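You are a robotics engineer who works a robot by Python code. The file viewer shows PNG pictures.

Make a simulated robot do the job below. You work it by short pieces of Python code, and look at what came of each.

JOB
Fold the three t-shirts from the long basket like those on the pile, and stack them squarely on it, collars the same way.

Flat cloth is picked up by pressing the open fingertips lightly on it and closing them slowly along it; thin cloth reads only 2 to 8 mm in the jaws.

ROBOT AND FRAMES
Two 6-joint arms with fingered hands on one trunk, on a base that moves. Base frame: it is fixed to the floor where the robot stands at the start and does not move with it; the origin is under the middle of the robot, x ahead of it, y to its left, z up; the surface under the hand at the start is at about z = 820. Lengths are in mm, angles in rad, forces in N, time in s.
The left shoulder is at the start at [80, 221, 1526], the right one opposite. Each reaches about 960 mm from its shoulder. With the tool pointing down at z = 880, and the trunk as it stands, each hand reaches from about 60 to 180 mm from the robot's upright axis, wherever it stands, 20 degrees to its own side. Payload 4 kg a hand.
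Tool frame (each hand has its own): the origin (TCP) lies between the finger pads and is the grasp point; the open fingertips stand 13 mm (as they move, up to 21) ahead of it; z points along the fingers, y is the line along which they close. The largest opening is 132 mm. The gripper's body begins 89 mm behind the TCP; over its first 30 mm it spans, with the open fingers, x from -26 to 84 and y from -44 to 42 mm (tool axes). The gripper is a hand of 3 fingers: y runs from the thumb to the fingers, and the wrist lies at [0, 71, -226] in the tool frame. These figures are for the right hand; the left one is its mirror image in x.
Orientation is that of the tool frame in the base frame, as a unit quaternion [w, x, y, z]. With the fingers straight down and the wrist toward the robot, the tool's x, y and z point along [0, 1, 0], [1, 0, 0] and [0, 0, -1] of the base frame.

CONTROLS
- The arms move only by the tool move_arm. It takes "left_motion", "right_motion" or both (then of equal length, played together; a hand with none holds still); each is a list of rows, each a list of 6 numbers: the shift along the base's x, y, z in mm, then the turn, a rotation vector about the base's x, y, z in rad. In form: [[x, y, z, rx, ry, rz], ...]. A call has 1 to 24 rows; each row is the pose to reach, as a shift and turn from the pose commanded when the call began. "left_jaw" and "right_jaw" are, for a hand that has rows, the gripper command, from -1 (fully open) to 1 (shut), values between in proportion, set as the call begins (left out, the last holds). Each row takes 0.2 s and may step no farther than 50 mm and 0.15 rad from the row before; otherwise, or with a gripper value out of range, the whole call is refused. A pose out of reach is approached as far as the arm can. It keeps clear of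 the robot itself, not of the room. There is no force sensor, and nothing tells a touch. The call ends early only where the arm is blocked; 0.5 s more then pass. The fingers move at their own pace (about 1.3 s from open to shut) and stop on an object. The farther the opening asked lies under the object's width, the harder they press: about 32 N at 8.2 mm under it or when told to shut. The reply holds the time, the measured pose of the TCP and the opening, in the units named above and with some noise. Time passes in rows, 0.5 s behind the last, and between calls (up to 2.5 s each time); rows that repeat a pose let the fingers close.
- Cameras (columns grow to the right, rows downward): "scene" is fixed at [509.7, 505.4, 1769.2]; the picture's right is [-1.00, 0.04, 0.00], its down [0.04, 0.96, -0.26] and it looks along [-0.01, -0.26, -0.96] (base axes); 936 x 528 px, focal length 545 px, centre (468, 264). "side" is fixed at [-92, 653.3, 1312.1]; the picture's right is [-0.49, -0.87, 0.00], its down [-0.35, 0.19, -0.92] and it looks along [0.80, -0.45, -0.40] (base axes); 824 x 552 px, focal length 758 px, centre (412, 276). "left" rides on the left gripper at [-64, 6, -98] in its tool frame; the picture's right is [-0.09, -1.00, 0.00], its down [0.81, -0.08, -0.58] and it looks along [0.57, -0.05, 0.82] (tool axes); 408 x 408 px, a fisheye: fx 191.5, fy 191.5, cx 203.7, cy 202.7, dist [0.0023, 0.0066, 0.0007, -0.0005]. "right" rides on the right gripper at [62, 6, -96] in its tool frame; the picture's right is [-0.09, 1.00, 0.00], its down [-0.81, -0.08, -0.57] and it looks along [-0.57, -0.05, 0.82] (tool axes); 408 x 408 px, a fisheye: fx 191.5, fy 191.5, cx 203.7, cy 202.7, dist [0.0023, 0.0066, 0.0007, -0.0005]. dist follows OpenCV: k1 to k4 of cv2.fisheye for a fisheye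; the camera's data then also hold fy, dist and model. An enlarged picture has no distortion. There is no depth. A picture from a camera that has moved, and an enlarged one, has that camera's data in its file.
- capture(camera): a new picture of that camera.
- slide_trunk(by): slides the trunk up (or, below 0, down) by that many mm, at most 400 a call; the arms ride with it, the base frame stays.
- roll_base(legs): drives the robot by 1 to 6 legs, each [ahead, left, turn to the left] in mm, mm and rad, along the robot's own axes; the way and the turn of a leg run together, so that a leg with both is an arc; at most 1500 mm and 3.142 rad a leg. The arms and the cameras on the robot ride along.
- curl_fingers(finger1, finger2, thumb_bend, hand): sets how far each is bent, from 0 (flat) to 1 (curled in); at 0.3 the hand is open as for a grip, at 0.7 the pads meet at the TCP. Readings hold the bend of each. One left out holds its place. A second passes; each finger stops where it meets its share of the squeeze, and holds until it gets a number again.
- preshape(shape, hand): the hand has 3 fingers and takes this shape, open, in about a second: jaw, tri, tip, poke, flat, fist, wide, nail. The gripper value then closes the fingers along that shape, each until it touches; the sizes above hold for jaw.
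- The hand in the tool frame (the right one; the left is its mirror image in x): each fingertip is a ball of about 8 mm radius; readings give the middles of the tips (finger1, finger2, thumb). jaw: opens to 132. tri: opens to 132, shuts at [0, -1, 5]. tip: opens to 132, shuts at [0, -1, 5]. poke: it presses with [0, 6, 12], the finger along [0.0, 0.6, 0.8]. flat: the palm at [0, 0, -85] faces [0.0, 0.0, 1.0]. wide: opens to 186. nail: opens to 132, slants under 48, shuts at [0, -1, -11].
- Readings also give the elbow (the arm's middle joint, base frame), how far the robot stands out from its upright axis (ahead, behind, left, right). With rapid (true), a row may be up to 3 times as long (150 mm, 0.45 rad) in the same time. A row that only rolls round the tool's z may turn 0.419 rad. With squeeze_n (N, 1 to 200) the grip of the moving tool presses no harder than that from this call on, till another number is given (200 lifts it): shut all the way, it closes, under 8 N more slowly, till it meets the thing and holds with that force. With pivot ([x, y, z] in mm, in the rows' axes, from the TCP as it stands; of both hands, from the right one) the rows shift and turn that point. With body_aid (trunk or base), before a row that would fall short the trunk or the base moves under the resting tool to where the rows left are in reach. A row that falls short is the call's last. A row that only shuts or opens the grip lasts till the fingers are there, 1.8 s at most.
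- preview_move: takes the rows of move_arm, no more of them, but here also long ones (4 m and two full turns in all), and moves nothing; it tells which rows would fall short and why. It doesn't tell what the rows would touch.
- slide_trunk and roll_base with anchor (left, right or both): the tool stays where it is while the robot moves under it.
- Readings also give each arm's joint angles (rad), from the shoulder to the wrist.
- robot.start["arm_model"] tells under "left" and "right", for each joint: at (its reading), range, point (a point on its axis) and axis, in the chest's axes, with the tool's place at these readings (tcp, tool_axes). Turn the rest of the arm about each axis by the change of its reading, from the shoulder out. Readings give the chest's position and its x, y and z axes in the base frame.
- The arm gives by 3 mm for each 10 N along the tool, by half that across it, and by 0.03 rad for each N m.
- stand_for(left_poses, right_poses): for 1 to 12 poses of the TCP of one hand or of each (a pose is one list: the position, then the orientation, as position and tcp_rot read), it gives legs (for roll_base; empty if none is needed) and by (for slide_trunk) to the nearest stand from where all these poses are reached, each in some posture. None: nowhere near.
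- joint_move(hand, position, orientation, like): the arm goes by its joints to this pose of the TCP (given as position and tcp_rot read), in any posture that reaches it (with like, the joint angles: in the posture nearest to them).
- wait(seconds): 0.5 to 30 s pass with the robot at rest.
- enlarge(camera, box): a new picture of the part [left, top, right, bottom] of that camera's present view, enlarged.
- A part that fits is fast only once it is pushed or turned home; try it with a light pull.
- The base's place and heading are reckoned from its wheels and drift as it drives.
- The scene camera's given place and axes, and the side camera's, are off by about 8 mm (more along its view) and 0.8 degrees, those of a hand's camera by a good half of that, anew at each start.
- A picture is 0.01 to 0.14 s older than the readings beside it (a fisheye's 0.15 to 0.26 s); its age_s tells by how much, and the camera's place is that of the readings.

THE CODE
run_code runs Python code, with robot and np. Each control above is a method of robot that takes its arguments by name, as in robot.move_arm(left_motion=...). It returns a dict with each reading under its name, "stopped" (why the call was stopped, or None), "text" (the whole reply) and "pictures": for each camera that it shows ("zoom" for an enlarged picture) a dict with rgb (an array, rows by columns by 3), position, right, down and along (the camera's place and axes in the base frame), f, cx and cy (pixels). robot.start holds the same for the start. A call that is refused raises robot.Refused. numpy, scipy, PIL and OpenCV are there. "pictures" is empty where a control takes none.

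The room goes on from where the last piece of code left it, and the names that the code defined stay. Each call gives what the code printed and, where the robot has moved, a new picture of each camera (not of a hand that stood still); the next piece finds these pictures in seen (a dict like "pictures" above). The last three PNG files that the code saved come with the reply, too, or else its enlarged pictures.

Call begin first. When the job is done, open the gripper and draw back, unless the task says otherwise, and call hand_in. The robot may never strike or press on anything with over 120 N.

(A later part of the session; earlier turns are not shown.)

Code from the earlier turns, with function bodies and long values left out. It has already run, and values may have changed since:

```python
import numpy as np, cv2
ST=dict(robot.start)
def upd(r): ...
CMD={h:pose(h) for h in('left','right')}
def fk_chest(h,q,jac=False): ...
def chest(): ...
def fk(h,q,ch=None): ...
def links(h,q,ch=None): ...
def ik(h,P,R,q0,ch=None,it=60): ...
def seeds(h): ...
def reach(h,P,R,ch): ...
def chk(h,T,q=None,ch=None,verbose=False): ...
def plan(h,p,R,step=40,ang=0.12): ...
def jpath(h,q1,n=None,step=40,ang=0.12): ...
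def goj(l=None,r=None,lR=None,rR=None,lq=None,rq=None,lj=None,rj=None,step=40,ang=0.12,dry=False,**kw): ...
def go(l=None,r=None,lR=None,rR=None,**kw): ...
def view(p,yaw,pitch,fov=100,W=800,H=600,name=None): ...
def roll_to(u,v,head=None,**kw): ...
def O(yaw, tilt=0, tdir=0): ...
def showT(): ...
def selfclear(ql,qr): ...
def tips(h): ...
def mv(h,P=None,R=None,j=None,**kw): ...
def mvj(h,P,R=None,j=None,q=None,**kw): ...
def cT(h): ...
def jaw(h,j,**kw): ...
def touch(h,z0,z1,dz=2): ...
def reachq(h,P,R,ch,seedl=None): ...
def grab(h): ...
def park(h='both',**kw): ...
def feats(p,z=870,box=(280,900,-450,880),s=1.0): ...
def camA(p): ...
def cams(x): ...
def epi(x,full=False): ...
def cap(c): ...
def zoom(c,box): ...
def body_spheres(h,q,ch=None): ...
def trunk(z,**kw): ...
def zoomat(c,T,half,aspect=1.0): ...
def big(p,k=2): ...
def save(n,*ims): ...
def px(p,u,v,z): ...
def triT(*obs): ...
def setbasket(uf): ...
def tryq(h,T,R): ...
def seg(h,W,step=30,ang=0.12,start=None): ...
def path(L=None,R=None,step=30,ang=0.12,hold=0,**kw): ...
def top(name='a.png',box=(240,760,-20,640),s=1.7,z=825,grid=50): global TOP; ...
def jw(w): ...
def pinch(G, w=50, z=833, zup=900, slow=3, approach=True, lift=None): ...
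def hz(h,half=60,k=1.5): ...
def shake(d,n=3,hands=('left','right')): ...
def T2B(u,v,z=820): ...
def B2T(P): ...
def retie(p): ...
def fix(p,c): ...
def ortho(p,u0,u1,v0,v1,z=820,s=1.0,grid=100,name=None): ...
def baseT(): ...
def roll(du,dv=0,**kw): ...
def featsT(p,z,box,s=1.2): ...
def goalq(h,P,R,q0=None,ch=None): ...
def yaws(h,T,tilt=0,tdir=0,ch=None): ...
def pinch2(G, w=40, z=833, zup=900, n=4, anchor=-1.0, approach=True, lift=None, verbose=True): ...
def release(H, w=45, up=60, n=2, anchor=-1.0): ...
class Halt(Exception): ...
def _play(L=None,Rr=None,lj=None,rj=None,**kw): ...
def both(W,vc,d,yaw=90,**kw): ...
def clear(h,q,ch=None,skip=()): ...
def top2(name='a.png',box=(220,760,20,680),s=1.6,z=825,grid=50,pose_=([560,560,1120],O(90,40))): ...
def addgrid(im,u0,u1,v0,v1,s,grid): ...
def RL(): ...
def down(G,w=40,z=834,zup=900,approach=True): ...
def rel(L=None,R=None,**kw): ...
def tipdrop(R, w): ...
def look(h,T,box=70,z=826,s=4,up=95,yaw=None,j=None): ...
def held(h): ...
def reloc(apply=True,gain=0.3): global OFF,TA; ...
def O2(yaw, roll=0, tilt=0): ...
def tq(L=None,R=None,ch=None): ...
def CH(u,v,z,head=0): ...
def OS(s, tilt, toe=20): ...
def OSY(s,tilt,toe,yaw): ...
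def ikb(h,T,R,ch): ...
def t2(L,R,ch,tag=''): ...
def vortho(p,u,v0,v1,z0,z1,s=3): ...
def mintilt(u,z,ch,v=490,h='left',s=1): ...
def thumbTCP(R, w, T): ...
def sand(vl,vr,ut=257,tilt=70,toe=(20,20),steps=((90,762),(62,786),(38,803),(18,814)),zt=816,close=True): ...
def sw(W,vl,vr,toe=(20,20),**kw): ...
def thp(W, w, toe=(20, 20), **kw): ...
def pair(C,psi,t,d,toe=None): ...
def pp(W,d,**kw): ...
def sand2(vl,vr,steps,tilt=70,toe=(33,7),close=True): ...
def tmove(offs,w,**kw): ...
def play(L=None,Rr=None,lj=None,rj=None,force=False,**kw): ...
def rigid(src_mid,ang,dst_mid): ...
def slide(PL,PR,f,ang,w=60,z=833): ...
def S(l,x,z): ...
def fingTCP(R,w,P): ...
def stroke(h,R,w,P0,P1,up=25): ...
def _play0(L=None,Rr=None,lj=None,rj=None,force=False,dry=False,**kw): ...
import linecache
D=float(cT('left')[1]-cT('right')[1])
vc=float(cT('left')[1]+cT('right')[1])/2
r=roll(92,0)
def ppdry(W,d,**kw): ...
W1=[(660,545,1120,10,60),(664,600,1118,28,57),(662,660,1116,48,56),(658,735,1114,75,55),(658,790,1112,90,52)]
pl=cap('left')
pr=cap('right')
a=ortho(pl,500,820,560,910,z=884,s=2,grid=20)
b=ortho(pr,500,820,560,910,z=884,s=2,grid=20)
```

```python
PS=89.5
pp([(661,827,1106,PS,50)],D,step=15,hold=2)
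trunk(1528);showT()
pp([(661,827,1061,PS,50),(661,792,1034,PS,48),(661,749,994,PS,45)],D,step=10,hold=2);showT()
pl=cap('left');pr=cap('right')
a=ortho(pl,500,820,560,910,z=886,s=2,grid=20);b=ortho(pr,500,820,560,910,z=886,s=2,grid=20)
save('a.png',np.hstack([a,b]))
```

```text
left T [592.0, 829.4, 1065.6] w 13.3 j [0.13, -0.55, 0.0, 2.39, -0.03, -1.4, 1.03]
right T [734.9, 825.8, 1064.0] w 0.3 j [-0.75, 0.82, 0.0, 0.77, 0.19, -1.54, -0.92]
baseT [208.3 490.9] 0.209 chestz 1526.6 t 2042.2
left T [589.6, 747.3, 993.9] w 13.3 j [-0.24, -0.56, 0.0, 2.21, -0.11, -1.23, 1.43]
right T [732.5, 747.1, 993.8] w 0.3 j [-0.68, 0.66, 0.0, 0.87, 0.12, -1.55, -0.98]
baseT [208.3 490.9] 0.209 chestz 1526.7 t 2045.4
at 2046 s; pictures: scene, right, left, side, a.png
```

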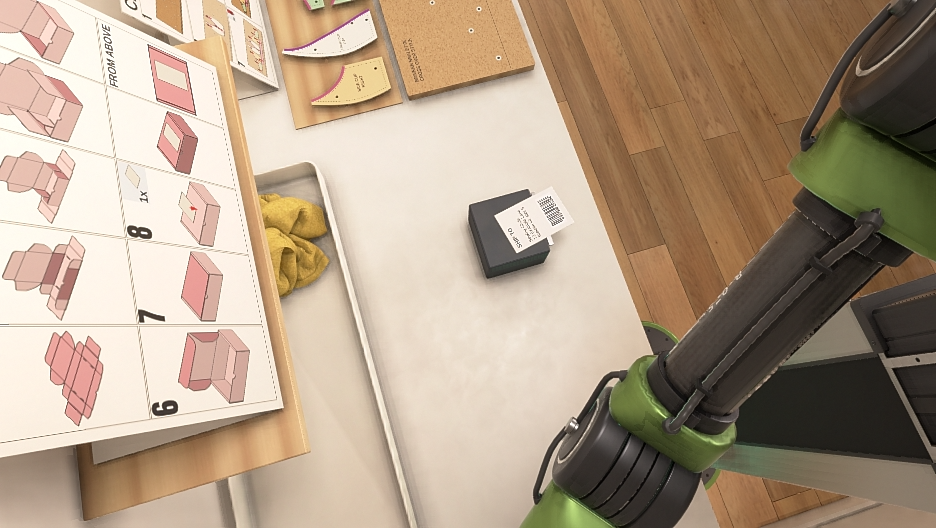

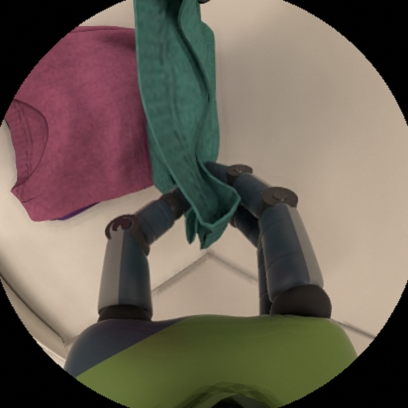

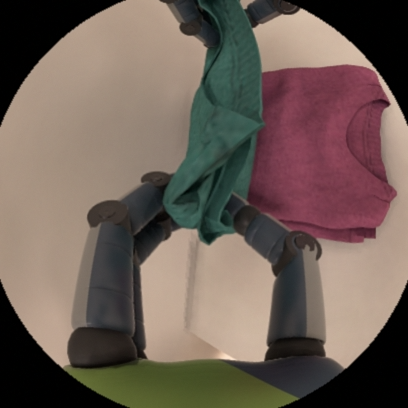

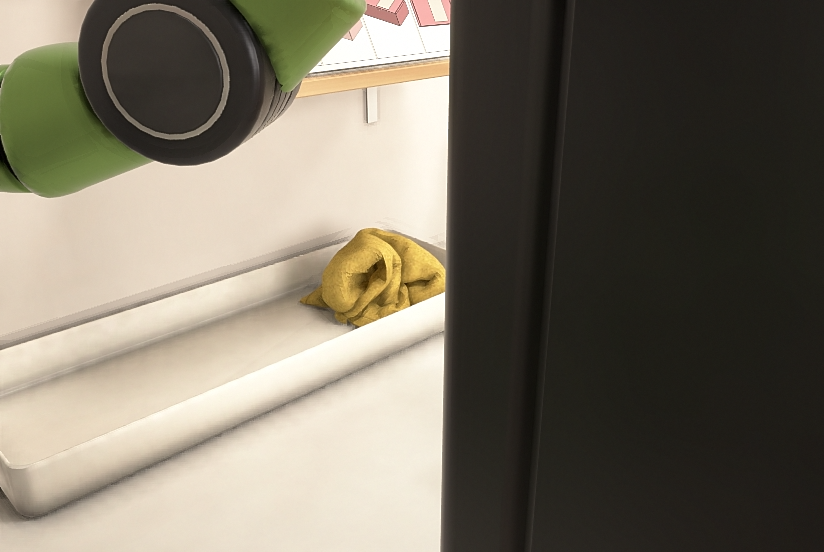

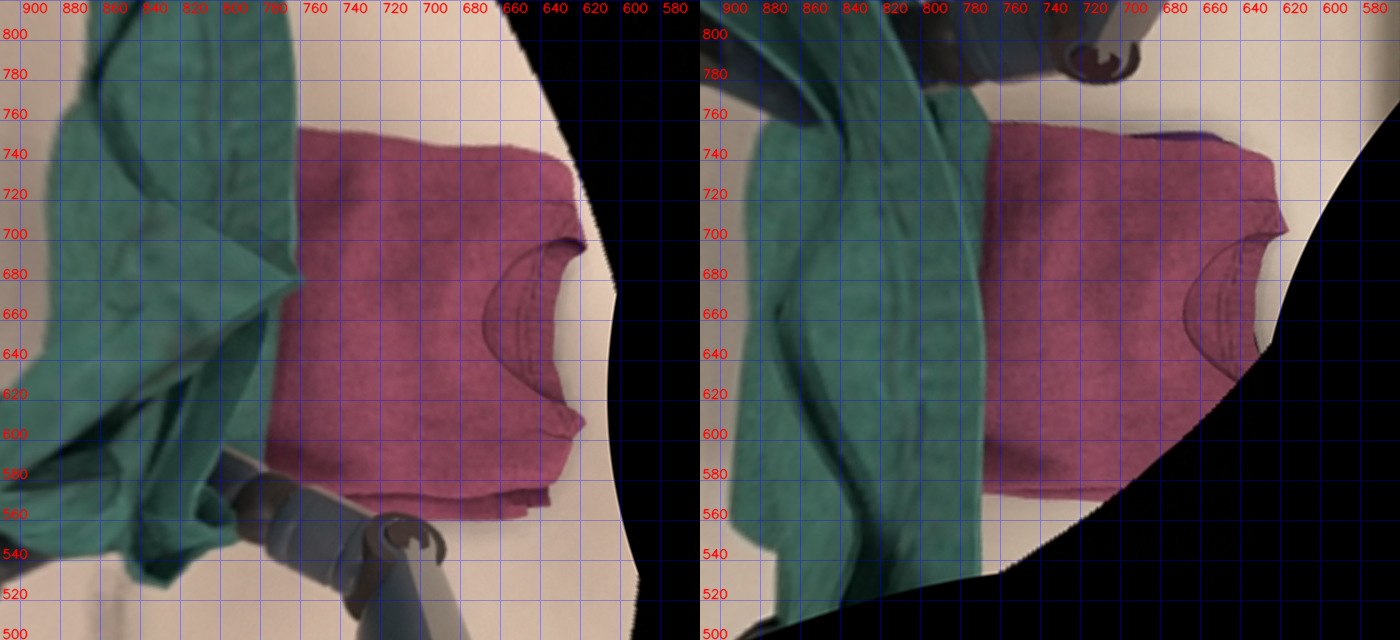

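```python
pp([(661,711,947,PS,42),(661,688,912,PS,38)],D,step=8,hold=2)
th={h:tips(h)[2] for h in('left','right')};print(th)
RR={h:CMD[h][1] for h in th}
save('b.png',np.hstack([cap('left')['rgb'],cap('right')['rgb']]))
tmove([[0,0,0]],24);tmove([[0,0,0]],42,hold=1)
save('c.png',np.hstack([big(cap('left'),2),big(cap('right'),2)]))
```

```text
{'left': array([590.73, 677.12, 904.19]), 'right': array([730.92, 682.47, 903.01])}
at 2051 s; pictures: scene, right, left, side, b.png, c.png
```

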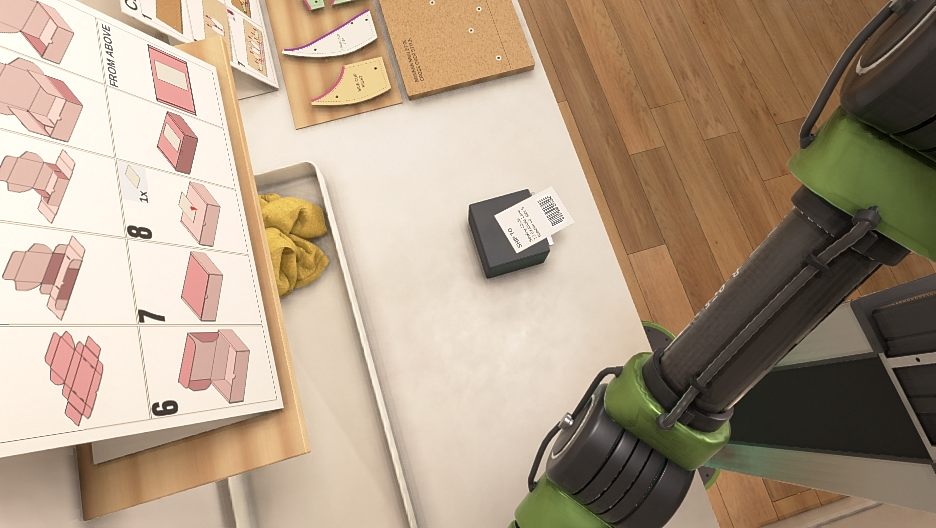

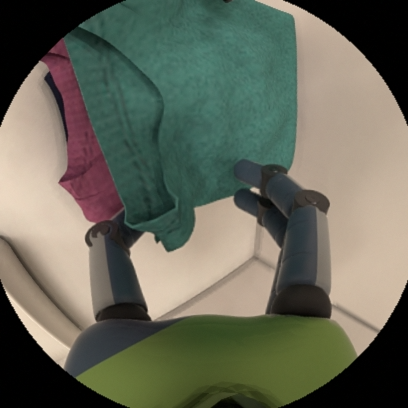

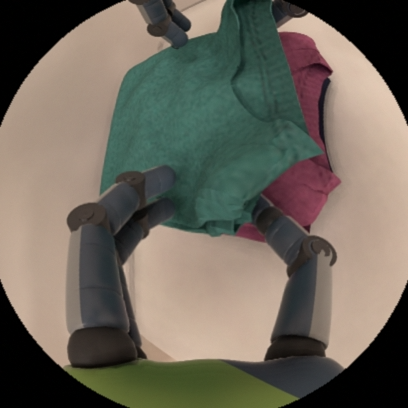

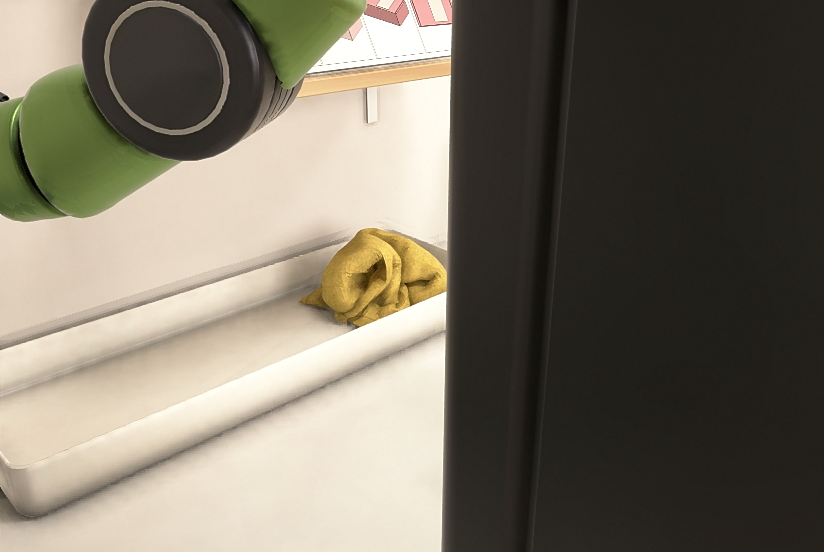

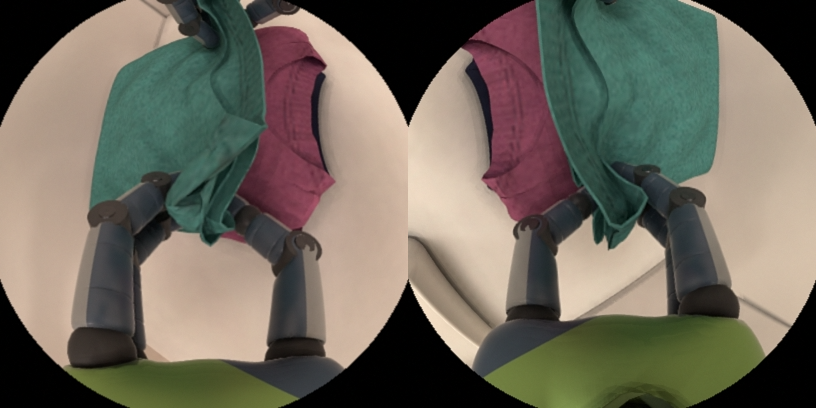

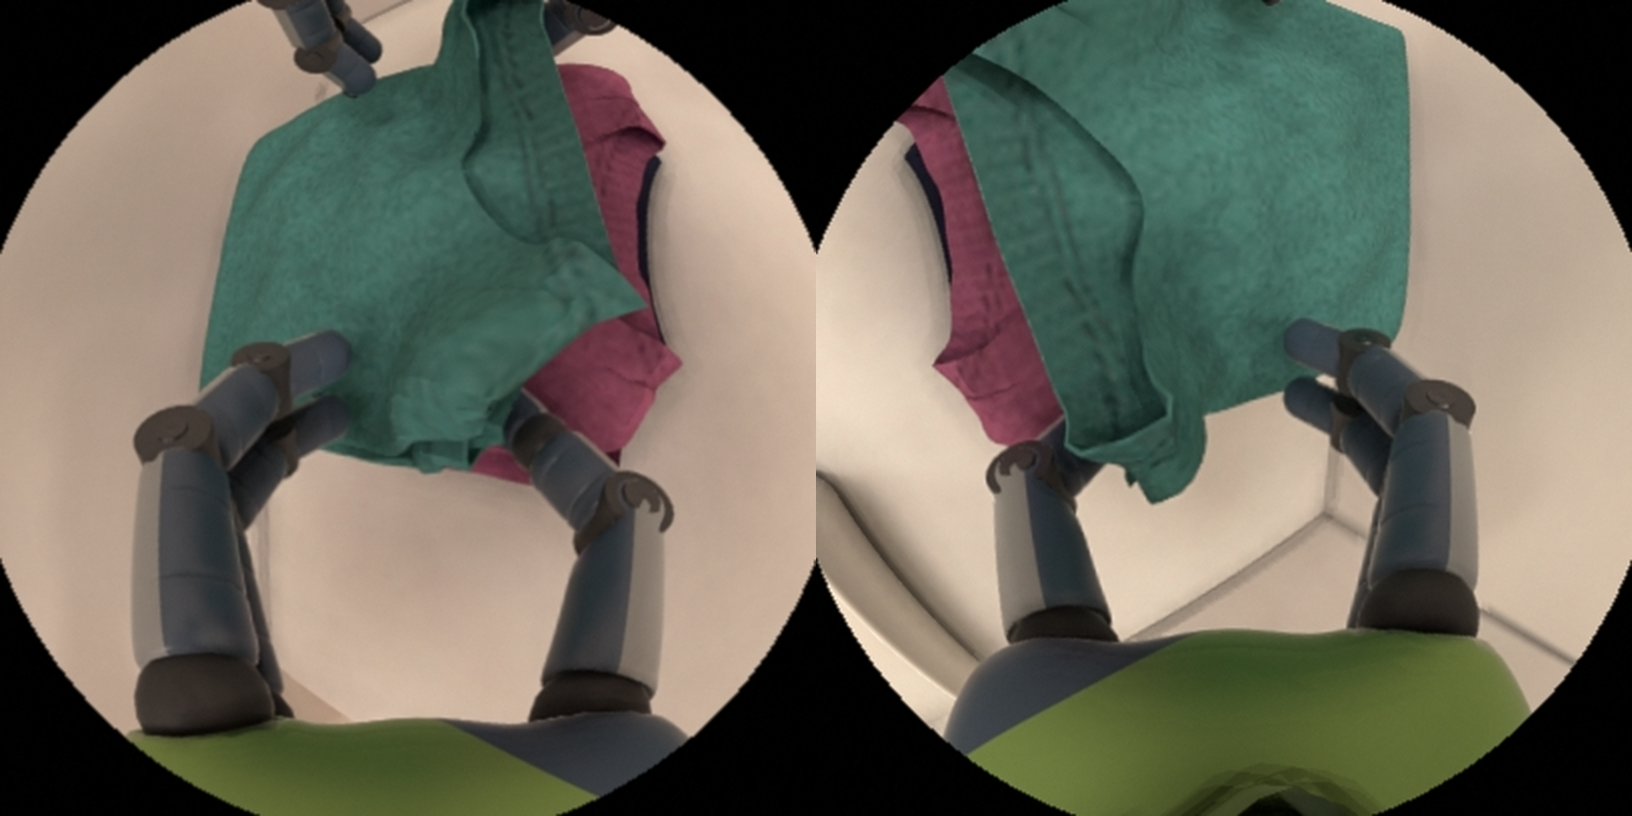

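```python
tmove([[0,-40,0],[0,-75,3]],42,step=8)
save('c.png',np.hstack([cap('left')['rgb'],cap('right')['rgb']]))
tmove([[0,-83,40],[0,-40,130]],42,step=20,hold=2)
pl=cap('left');pr=cap('right')
a=ortho(pl,500,820,560,910,z=905,s=2,grid=20);b=ortho(pr,500,820,560,910,z=905,s=2,grid=20)
save('a.png',np.hstack([a,b]))
```

```text
at 2055 s; pictures: scene, right, left, side, c.png, a.png
```

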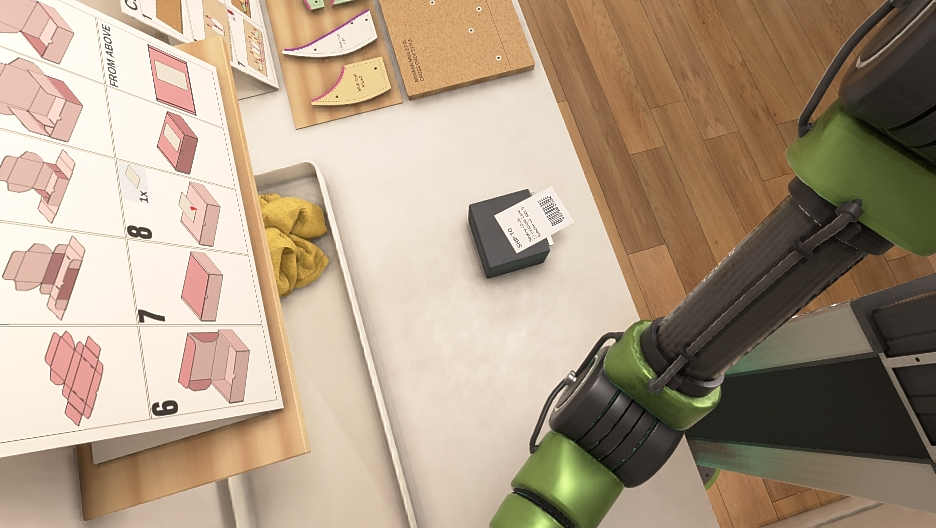

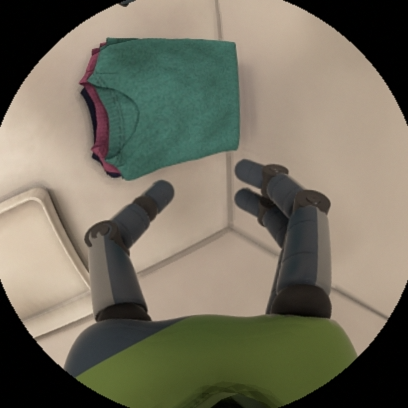

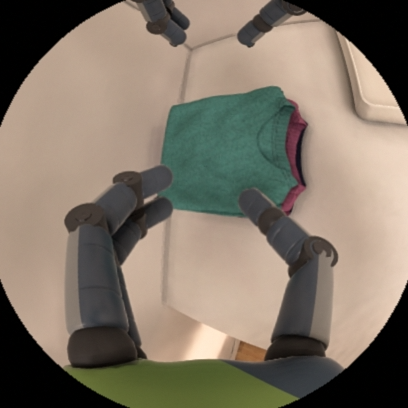

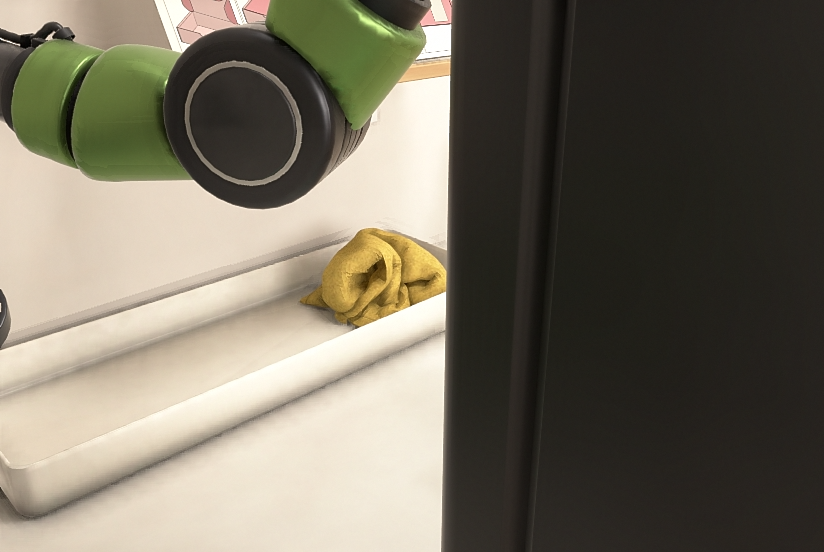

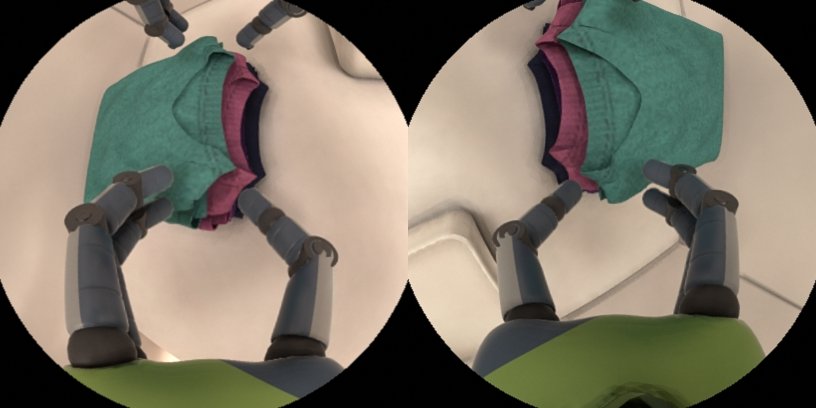

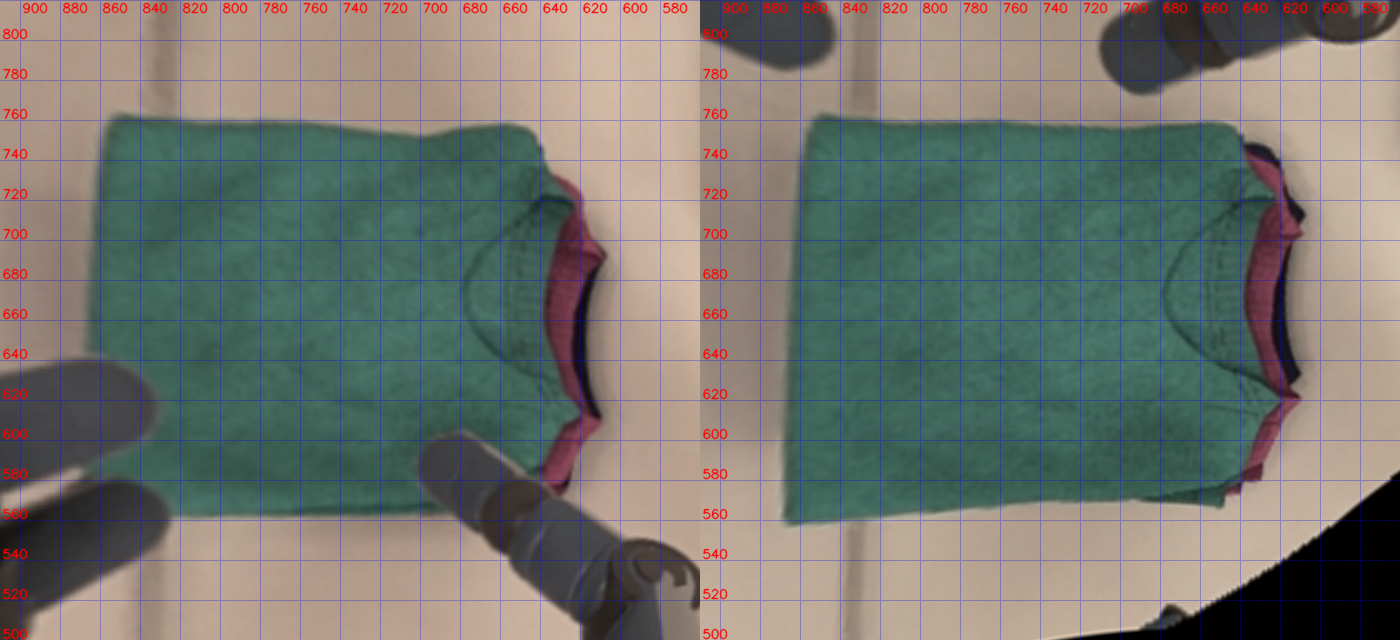

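```python
roll(-160,0);roll(0,-150)
park('both',lj=jw(60),rj=jw(60));jaw('right',-1);RL();showT()
mvj('left',[470,600,980],O(90,60,35))
upd(robot.wait(seconds=0.5))
save('b.png',big(zoomat('left',[660,740,875],75),2))
park('left')
save('c.png',zoomat('side',[850,0,880],75)['rgb'])
save('a.png',zoomat('scene',[820,0,890],60)['rgb'])
```

```text
reloc [-9.319, -6.399, -0.014] inl 25
left T [556.3, 691.1, 1026.4] w 59.0 j [0.42, -0.16, 0.0, 2.06, 0.6, -1.5, 1.19]
right T [529.2, -124.6, 1060.6] w 131.6 j [0.79, -0.03, 0.0, 1.99, 0.86, -1.65, 1.19]
baseT [ 50.1 345.8] 0.211 chestz 1527.2 t 2069.8
at 2074 s; pictures: scene, right, left, side, b.png, c.png, a.png
```

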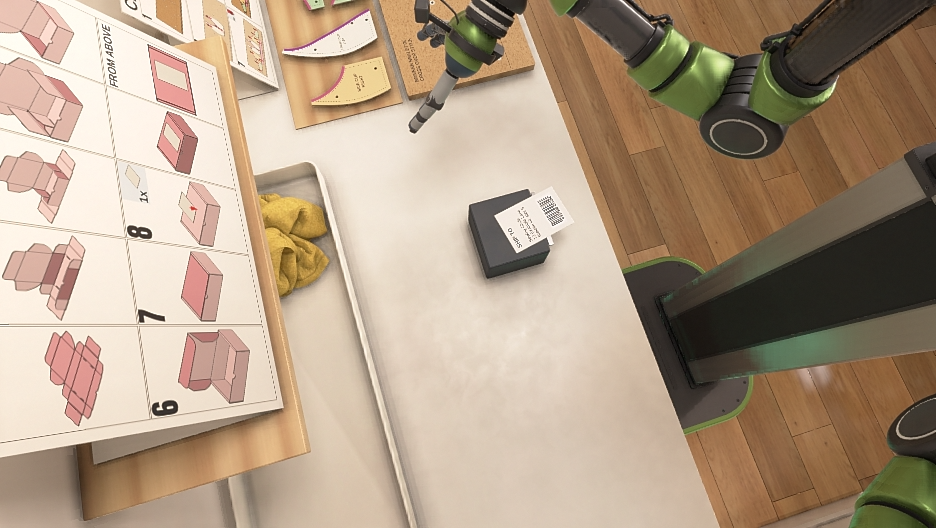

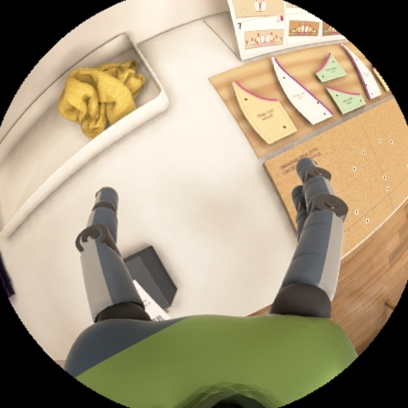

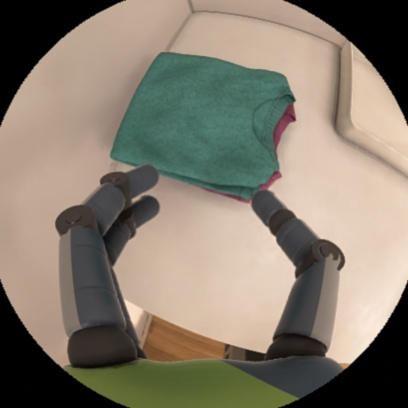

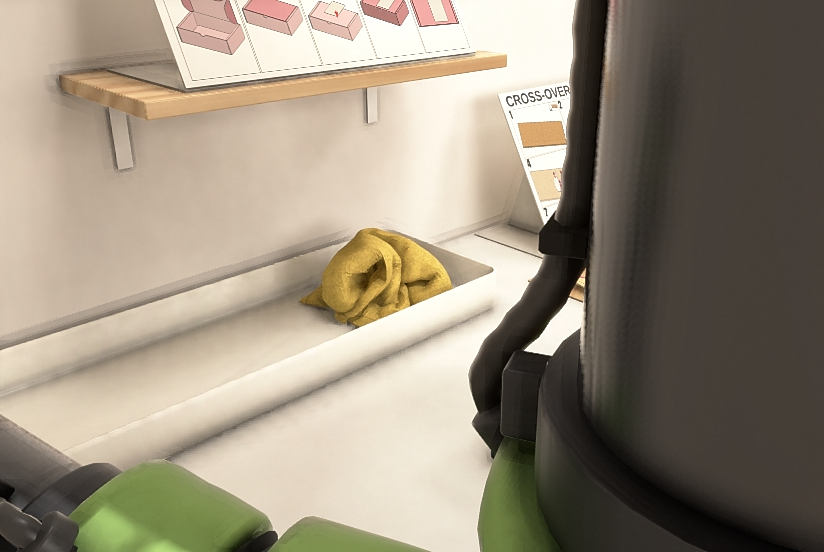

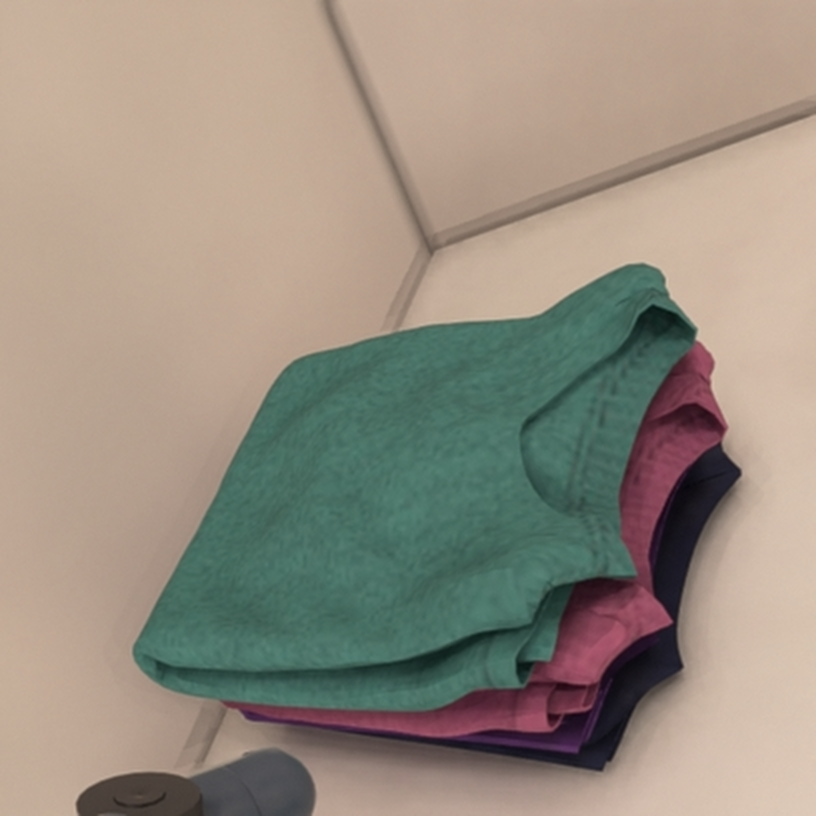

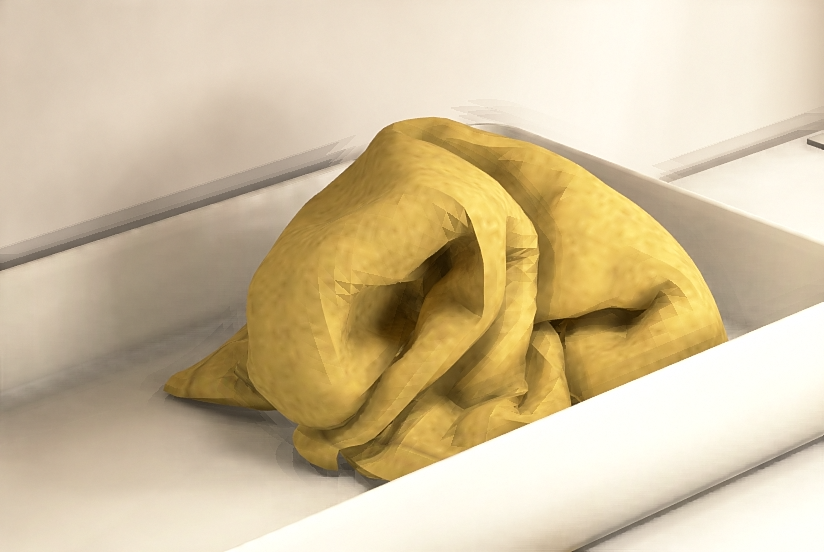

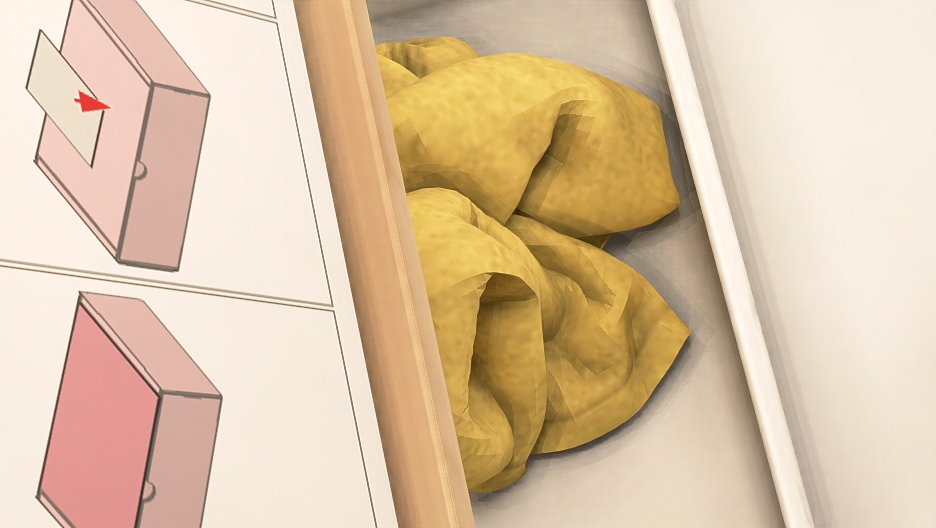

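```python
jaw('right',jw(40));park('right');roll(100,-110)
mvj('right',[730,30,1010],O(-90,45))
upd(robot.wait(seconds=0.5));showT()
zr=zoomat('right',[820,10,870],85);zs=zoomat('scene',[800,20,860],55)
save('a.png',big(zr,2));save('b.png',zs['rgb'])
save('c.png',ortho(zr,720,980,-150,130,z=840,s=2.5,grid=20))
```

```text
left T [651.8, 579.2, 1029.0] w 59.0 j [0.42, -0.16, 0.0, 2.07, 0.6, -1.5, 1.2]
right T [729.8, 29.7, 1009.4] w 39.9 j [0.14, -0.1, 0.0, 1.84, 0.87, -1.22, 1.04]
baseT [148.8 236.2] 0.209 chestz 1527.0 t 2081.9
at 2082 s; pictures: scene, right, left, side, a.png, b.png, c.png
```

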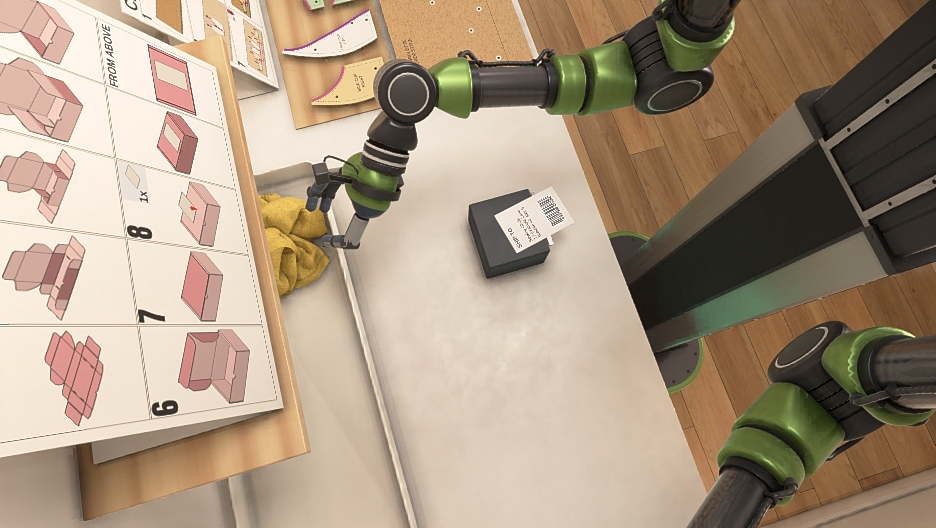

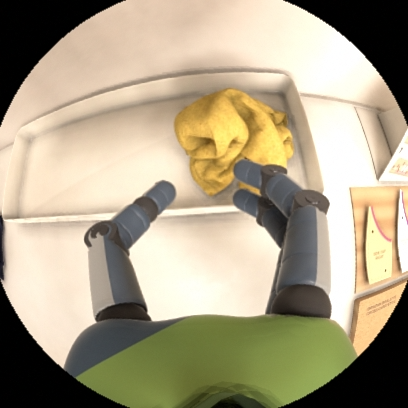

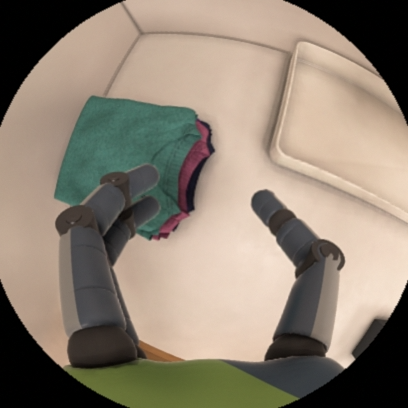

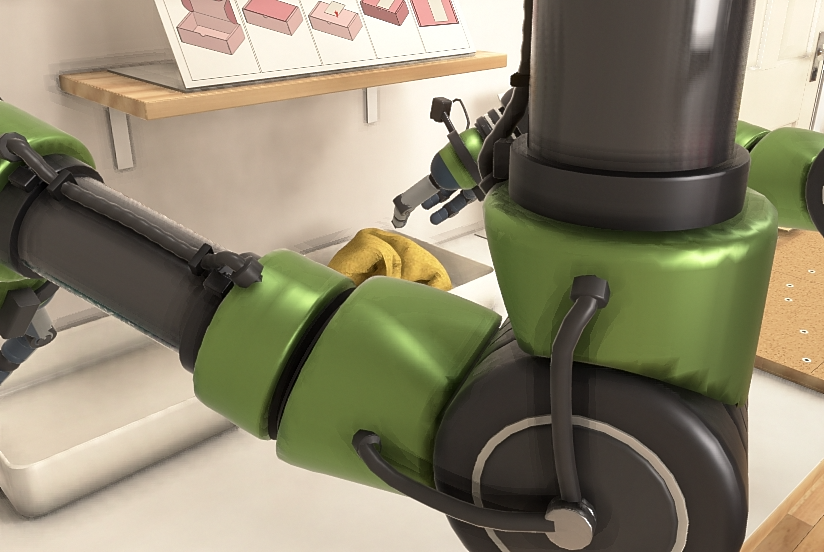

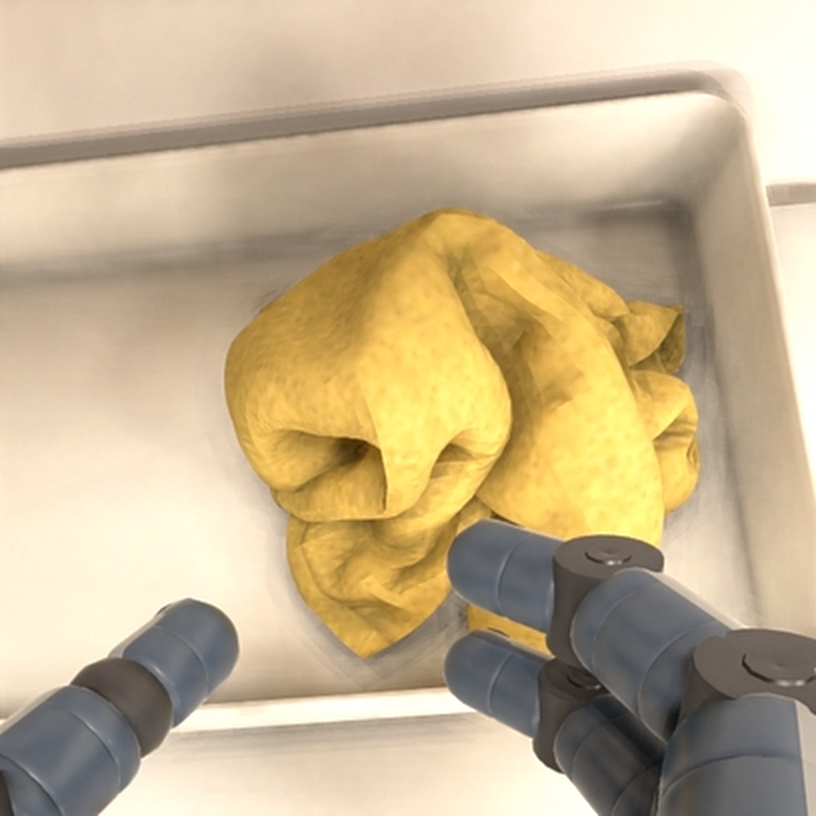

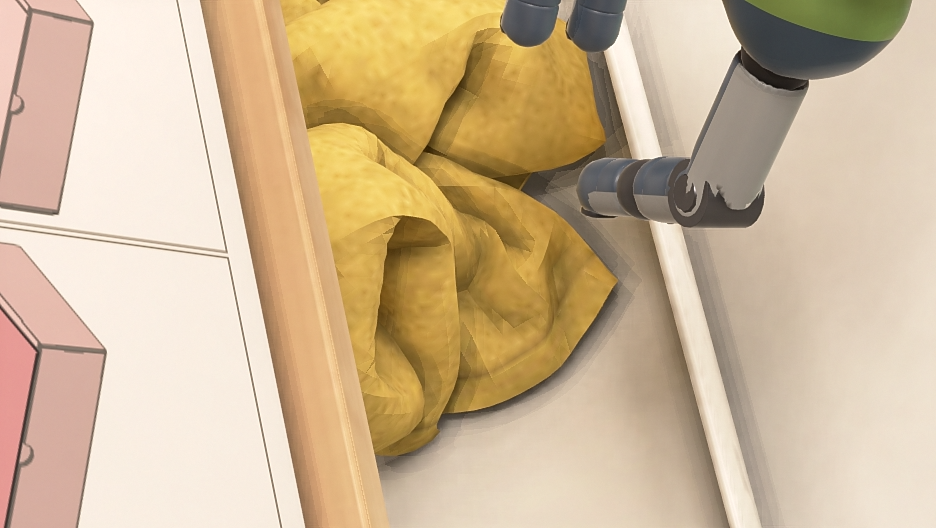

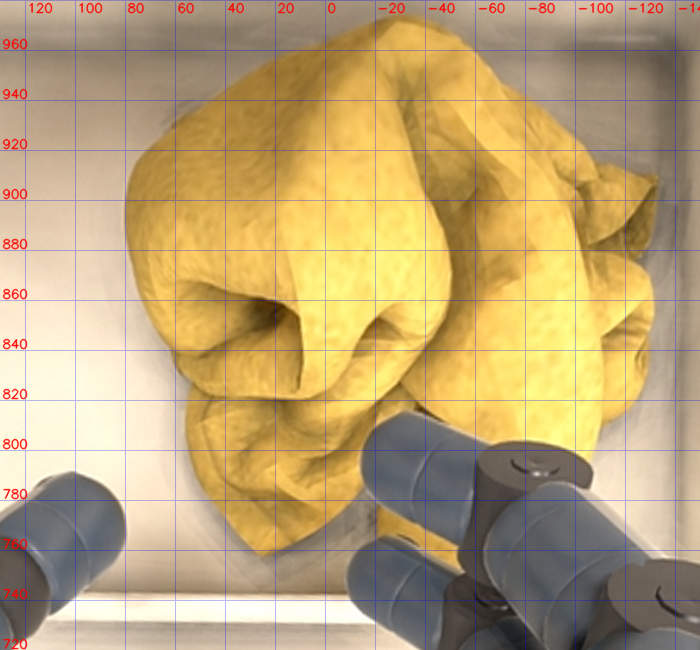

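```python
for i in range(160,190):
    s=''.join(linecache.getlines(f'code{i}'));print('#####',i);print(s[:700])
print(triT((zr,367/2,657/2),(zs,616,281)))
```

```text
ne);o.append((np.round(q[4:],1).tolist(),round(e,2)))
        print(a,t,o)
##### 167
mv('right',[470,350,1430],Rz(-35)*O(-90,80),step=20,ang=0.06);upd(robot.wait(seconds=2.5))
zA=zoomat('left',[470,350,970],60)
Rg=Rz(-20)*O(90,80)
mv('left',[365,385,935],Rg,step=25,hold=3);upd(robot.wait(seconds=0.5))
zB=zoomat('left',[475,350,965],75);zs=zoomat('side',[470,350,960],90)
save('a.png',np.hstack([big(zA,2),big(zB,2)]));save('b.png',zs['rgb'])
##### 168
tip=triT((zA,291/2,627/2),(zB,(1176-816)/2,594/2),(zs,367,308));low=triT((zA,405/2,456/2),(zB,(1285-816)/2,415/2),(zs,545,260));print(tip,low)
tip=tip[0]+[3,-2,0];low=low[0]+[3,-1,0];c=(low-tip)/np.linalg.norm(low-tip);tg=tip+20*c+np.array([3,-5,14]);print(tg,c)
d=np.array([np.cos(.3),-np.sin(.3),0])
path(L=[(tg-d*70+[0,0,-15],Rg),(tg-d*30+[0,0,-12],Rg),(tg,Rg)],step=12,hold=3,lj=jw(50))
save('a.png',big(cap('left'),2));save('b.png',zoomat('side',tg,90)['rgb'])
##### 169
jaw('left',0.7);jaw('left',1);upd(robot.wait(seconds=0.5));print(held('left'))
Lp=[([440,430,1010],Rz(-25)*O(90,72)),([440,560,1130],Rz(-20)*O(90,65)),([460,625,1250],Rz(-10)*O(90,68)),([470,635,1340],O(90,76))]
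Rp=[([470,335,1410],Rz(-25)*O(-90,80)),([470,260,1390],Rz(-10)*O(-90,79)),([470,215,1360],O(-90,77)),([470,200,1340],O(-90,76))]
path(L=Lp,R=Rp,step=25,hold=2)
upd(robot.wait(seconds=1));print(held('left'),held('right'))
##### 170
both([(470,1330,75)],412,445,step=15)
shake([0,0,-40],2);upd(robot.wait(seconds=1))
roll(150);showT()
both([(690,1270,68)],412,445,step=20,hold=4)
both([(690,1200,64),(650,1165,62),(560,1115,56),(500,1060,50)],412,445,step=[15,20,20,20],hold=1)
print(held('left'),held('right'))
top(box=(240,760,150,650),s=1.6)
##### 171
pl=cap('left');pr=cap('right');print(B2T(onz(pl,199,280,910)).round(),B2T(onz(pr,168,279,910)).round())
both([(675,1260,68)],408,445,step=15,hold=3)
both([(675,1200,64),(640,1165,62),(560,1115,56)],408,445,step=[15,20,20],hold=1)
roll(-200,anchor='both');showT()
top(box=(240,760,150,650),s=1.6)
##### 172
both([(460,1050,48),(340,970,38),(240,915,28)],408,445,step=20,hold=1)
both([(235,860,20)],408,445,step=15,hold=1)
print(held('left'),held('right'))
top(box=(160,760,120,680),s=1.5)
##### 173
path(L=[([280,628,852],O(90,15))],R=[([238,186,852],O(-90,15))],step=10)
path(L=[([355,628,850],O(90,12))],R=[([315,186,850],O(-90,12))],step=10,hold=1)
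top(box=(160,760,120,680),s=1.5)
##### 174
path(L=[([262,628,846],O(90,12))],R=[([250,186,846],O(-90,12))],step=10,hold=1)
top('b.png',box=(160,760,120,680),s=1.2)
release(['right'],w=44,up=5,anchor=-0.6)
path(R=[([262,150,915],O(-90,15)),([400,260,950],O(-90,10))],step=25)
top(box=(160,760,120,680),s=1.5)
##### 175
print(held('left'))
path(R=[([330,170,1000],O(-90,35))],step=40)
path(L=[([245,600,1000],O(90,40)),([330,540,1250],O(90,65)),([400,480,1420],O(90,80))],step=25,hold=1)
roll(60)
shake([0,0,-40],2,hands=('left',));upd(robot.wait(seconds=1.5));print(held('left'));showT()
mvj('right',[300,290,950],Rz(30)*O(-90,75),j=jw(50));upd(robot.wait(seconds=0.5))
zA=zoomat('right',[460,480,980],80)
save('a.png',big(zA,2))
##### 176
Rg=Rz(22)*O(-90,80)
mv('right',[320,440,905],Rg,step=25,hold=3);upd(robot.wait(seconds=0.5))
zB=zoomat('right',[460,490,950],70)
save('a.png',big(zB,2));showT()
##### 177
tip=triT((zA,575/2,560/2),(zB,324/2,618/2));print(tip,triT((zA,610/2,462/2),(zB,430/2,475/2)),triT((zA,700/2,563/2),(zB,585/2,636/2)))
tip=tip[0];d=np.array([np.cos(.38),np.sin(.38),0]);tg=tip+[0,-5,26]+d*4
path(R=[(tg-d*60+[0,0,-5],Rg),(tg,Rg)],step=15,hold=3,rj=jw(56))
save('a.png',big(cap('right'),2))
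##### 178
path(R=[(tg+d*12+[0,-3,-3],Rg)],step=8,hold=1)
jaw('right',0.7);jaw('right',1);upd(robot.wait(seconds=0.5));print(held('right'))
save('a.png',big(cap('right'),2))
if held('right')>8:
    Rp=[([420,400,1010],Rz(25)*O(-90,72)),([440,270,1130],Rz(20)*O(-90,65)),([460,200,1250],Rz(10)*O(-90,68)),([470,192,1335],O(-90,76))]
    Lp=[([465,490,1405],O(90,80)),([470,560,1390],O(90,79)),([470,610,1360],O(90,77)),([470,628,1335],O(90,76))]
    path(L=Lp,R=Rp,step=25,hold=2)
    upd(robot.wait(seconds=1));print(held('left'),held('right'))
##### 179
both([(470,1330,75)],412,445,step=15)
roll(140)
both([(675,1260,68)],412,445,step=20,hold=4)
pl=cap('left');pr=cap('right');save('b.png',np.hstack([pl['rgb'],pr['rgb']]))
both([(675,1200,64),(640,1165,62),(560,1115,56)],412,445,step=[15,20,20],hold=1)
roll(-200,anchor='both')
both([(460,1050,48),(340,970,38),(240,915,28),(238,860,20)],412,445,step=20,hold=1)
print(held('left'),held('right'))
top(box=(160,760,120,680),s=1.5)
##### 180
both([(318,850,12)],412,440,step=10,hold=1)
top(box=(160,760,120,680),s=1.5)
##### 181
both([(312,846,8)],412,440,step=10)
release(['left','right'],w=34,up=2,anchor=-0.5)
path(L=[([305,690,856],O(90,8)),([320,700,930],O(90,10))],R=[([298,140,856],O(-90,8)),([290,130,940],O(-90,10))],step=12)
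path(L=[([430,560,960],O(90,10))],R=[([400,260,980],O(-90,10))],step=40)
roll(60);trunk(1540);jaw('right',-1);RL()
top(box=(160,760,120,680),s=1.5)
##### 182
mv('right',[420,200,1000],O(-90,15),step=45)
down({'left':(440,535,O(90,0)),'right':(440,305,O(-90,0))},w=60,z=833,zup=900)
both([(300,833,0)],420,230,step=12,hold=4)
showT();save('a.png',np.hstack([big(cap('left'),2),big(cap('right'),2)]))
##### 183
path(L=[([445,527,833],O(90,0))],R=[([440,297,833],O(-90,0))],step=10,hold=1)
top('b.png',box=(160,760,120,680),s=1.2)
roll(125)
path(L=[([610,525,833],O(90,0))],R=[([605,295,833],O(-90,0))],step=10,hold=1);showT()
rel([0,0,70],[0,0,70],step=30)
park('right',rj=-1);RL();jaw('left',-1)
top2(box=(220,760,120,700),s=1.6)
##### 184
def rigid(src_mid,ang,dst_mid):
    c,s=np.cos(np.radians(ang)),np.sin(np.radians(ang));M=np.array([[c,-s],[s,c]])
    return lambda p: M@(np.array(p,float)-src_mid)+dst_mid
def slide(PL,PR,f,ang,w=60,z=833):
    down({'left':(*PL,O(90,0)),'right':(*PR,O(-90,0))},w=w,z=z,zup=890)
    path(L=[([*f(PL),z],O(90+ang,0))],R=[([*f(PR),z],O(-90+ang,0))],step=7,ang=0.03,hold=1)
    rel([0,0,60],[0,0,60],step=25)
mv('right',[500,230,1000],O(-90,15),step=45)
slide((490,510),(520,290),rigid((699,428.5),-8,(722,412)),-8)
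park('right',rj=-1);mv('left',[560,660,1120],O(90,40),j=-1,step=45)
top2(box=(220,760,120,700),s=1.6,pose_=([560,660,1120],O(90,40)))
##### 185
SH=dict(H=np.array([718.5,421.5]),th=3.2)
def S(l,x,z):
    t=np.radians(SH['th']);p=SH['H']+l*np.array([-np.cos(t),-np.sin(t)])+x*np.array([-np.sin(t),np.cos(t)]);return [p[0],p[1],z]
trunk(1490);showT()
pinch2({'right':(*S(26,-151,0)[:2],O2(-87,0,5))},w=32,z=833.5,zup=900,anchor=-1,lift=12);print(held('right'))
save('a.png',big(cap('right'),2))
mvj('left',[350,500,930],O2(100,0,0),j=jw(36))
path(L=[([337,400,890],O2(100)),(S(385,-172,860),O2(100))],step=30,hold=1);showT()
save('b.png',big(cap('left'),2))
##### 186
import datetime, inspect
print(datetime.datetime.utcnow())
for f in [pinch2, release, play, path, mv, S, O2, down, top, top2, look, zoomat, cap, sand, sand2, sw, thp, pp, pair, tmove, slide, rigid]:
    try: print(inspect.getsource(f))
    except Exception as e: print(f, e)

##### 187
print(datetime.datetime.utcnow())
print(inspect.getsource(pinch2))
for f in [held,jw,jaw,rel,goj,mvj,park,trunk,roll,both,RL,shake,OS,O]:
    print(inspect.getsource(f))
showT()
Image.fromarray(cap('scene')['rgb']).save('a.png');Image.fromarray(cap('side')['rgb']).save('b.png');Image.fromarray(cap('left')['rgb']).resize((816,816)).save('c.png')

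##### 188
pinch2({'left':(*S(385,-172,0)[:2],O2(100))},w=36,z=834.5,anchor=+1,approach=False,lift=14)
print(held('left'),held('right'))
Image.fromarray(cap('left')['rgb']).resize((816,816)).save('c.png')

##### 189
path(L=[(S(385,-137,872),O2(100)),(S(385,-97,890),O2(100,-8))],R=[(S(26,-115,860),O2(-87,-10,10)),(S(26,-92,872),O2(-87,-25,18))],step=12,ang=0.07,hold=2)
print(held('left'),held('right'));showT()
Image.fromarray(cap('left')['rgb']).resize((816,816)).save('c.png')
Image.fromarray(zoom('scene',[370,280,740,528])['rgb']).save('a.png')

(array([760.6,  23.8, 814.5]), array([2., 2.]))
at 2082 s; pictures: none, as the robot has not moved
```

```python
tq(None,([781,22,841],O(-90,10)));tq(None,([778,22,900],O(-90,25)))
path(R=[([770,22,925],O(-90,30)),([777,22,880],O(-90,18))],step=20,rj=jw(32),hold=2)
zr=zoomat('right',[785,22,830],70);save('a.png',big(zr,2));showT()
save('c.png',ortho(zr,730,850,-40,90,z=828,s=5,grid=20))
```

```text
right [781, 22, 841] e0.000 m0.70 [0.11, 0.49, 0.0, 0.74, 0.76, -1.26, 1.14] (10, 'fing', 'bk_f') self 
  right [778, 22, 900] e0.000 m0.73 [0.12, 0.23, 0.0, 1.26, 0.79, -1.27, 1.12] (22, 'wrist', 'shelf') self 
clearance (5, 'wrist', 'shelf', 'right', 7) self (277, 'elbow', 'elbow', 0) margin 0.70
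left T [651.9, 579.2, 1029.0] w 59.0 j [0.42, -0.16, 0.0, 2.07, 0.6, -1.5, 1.2]
right T [776.5, 21.9, 880.1] w 32.0 j [0.12, 0.3, 0.0, 1.13, 0.76, -1.32, 1.17]
baseT [148.8 236.2] 0.209 chestz 1526.1 t 2084.5
at 2085 s; pictures: scene, right, side, a.png, c.png
```

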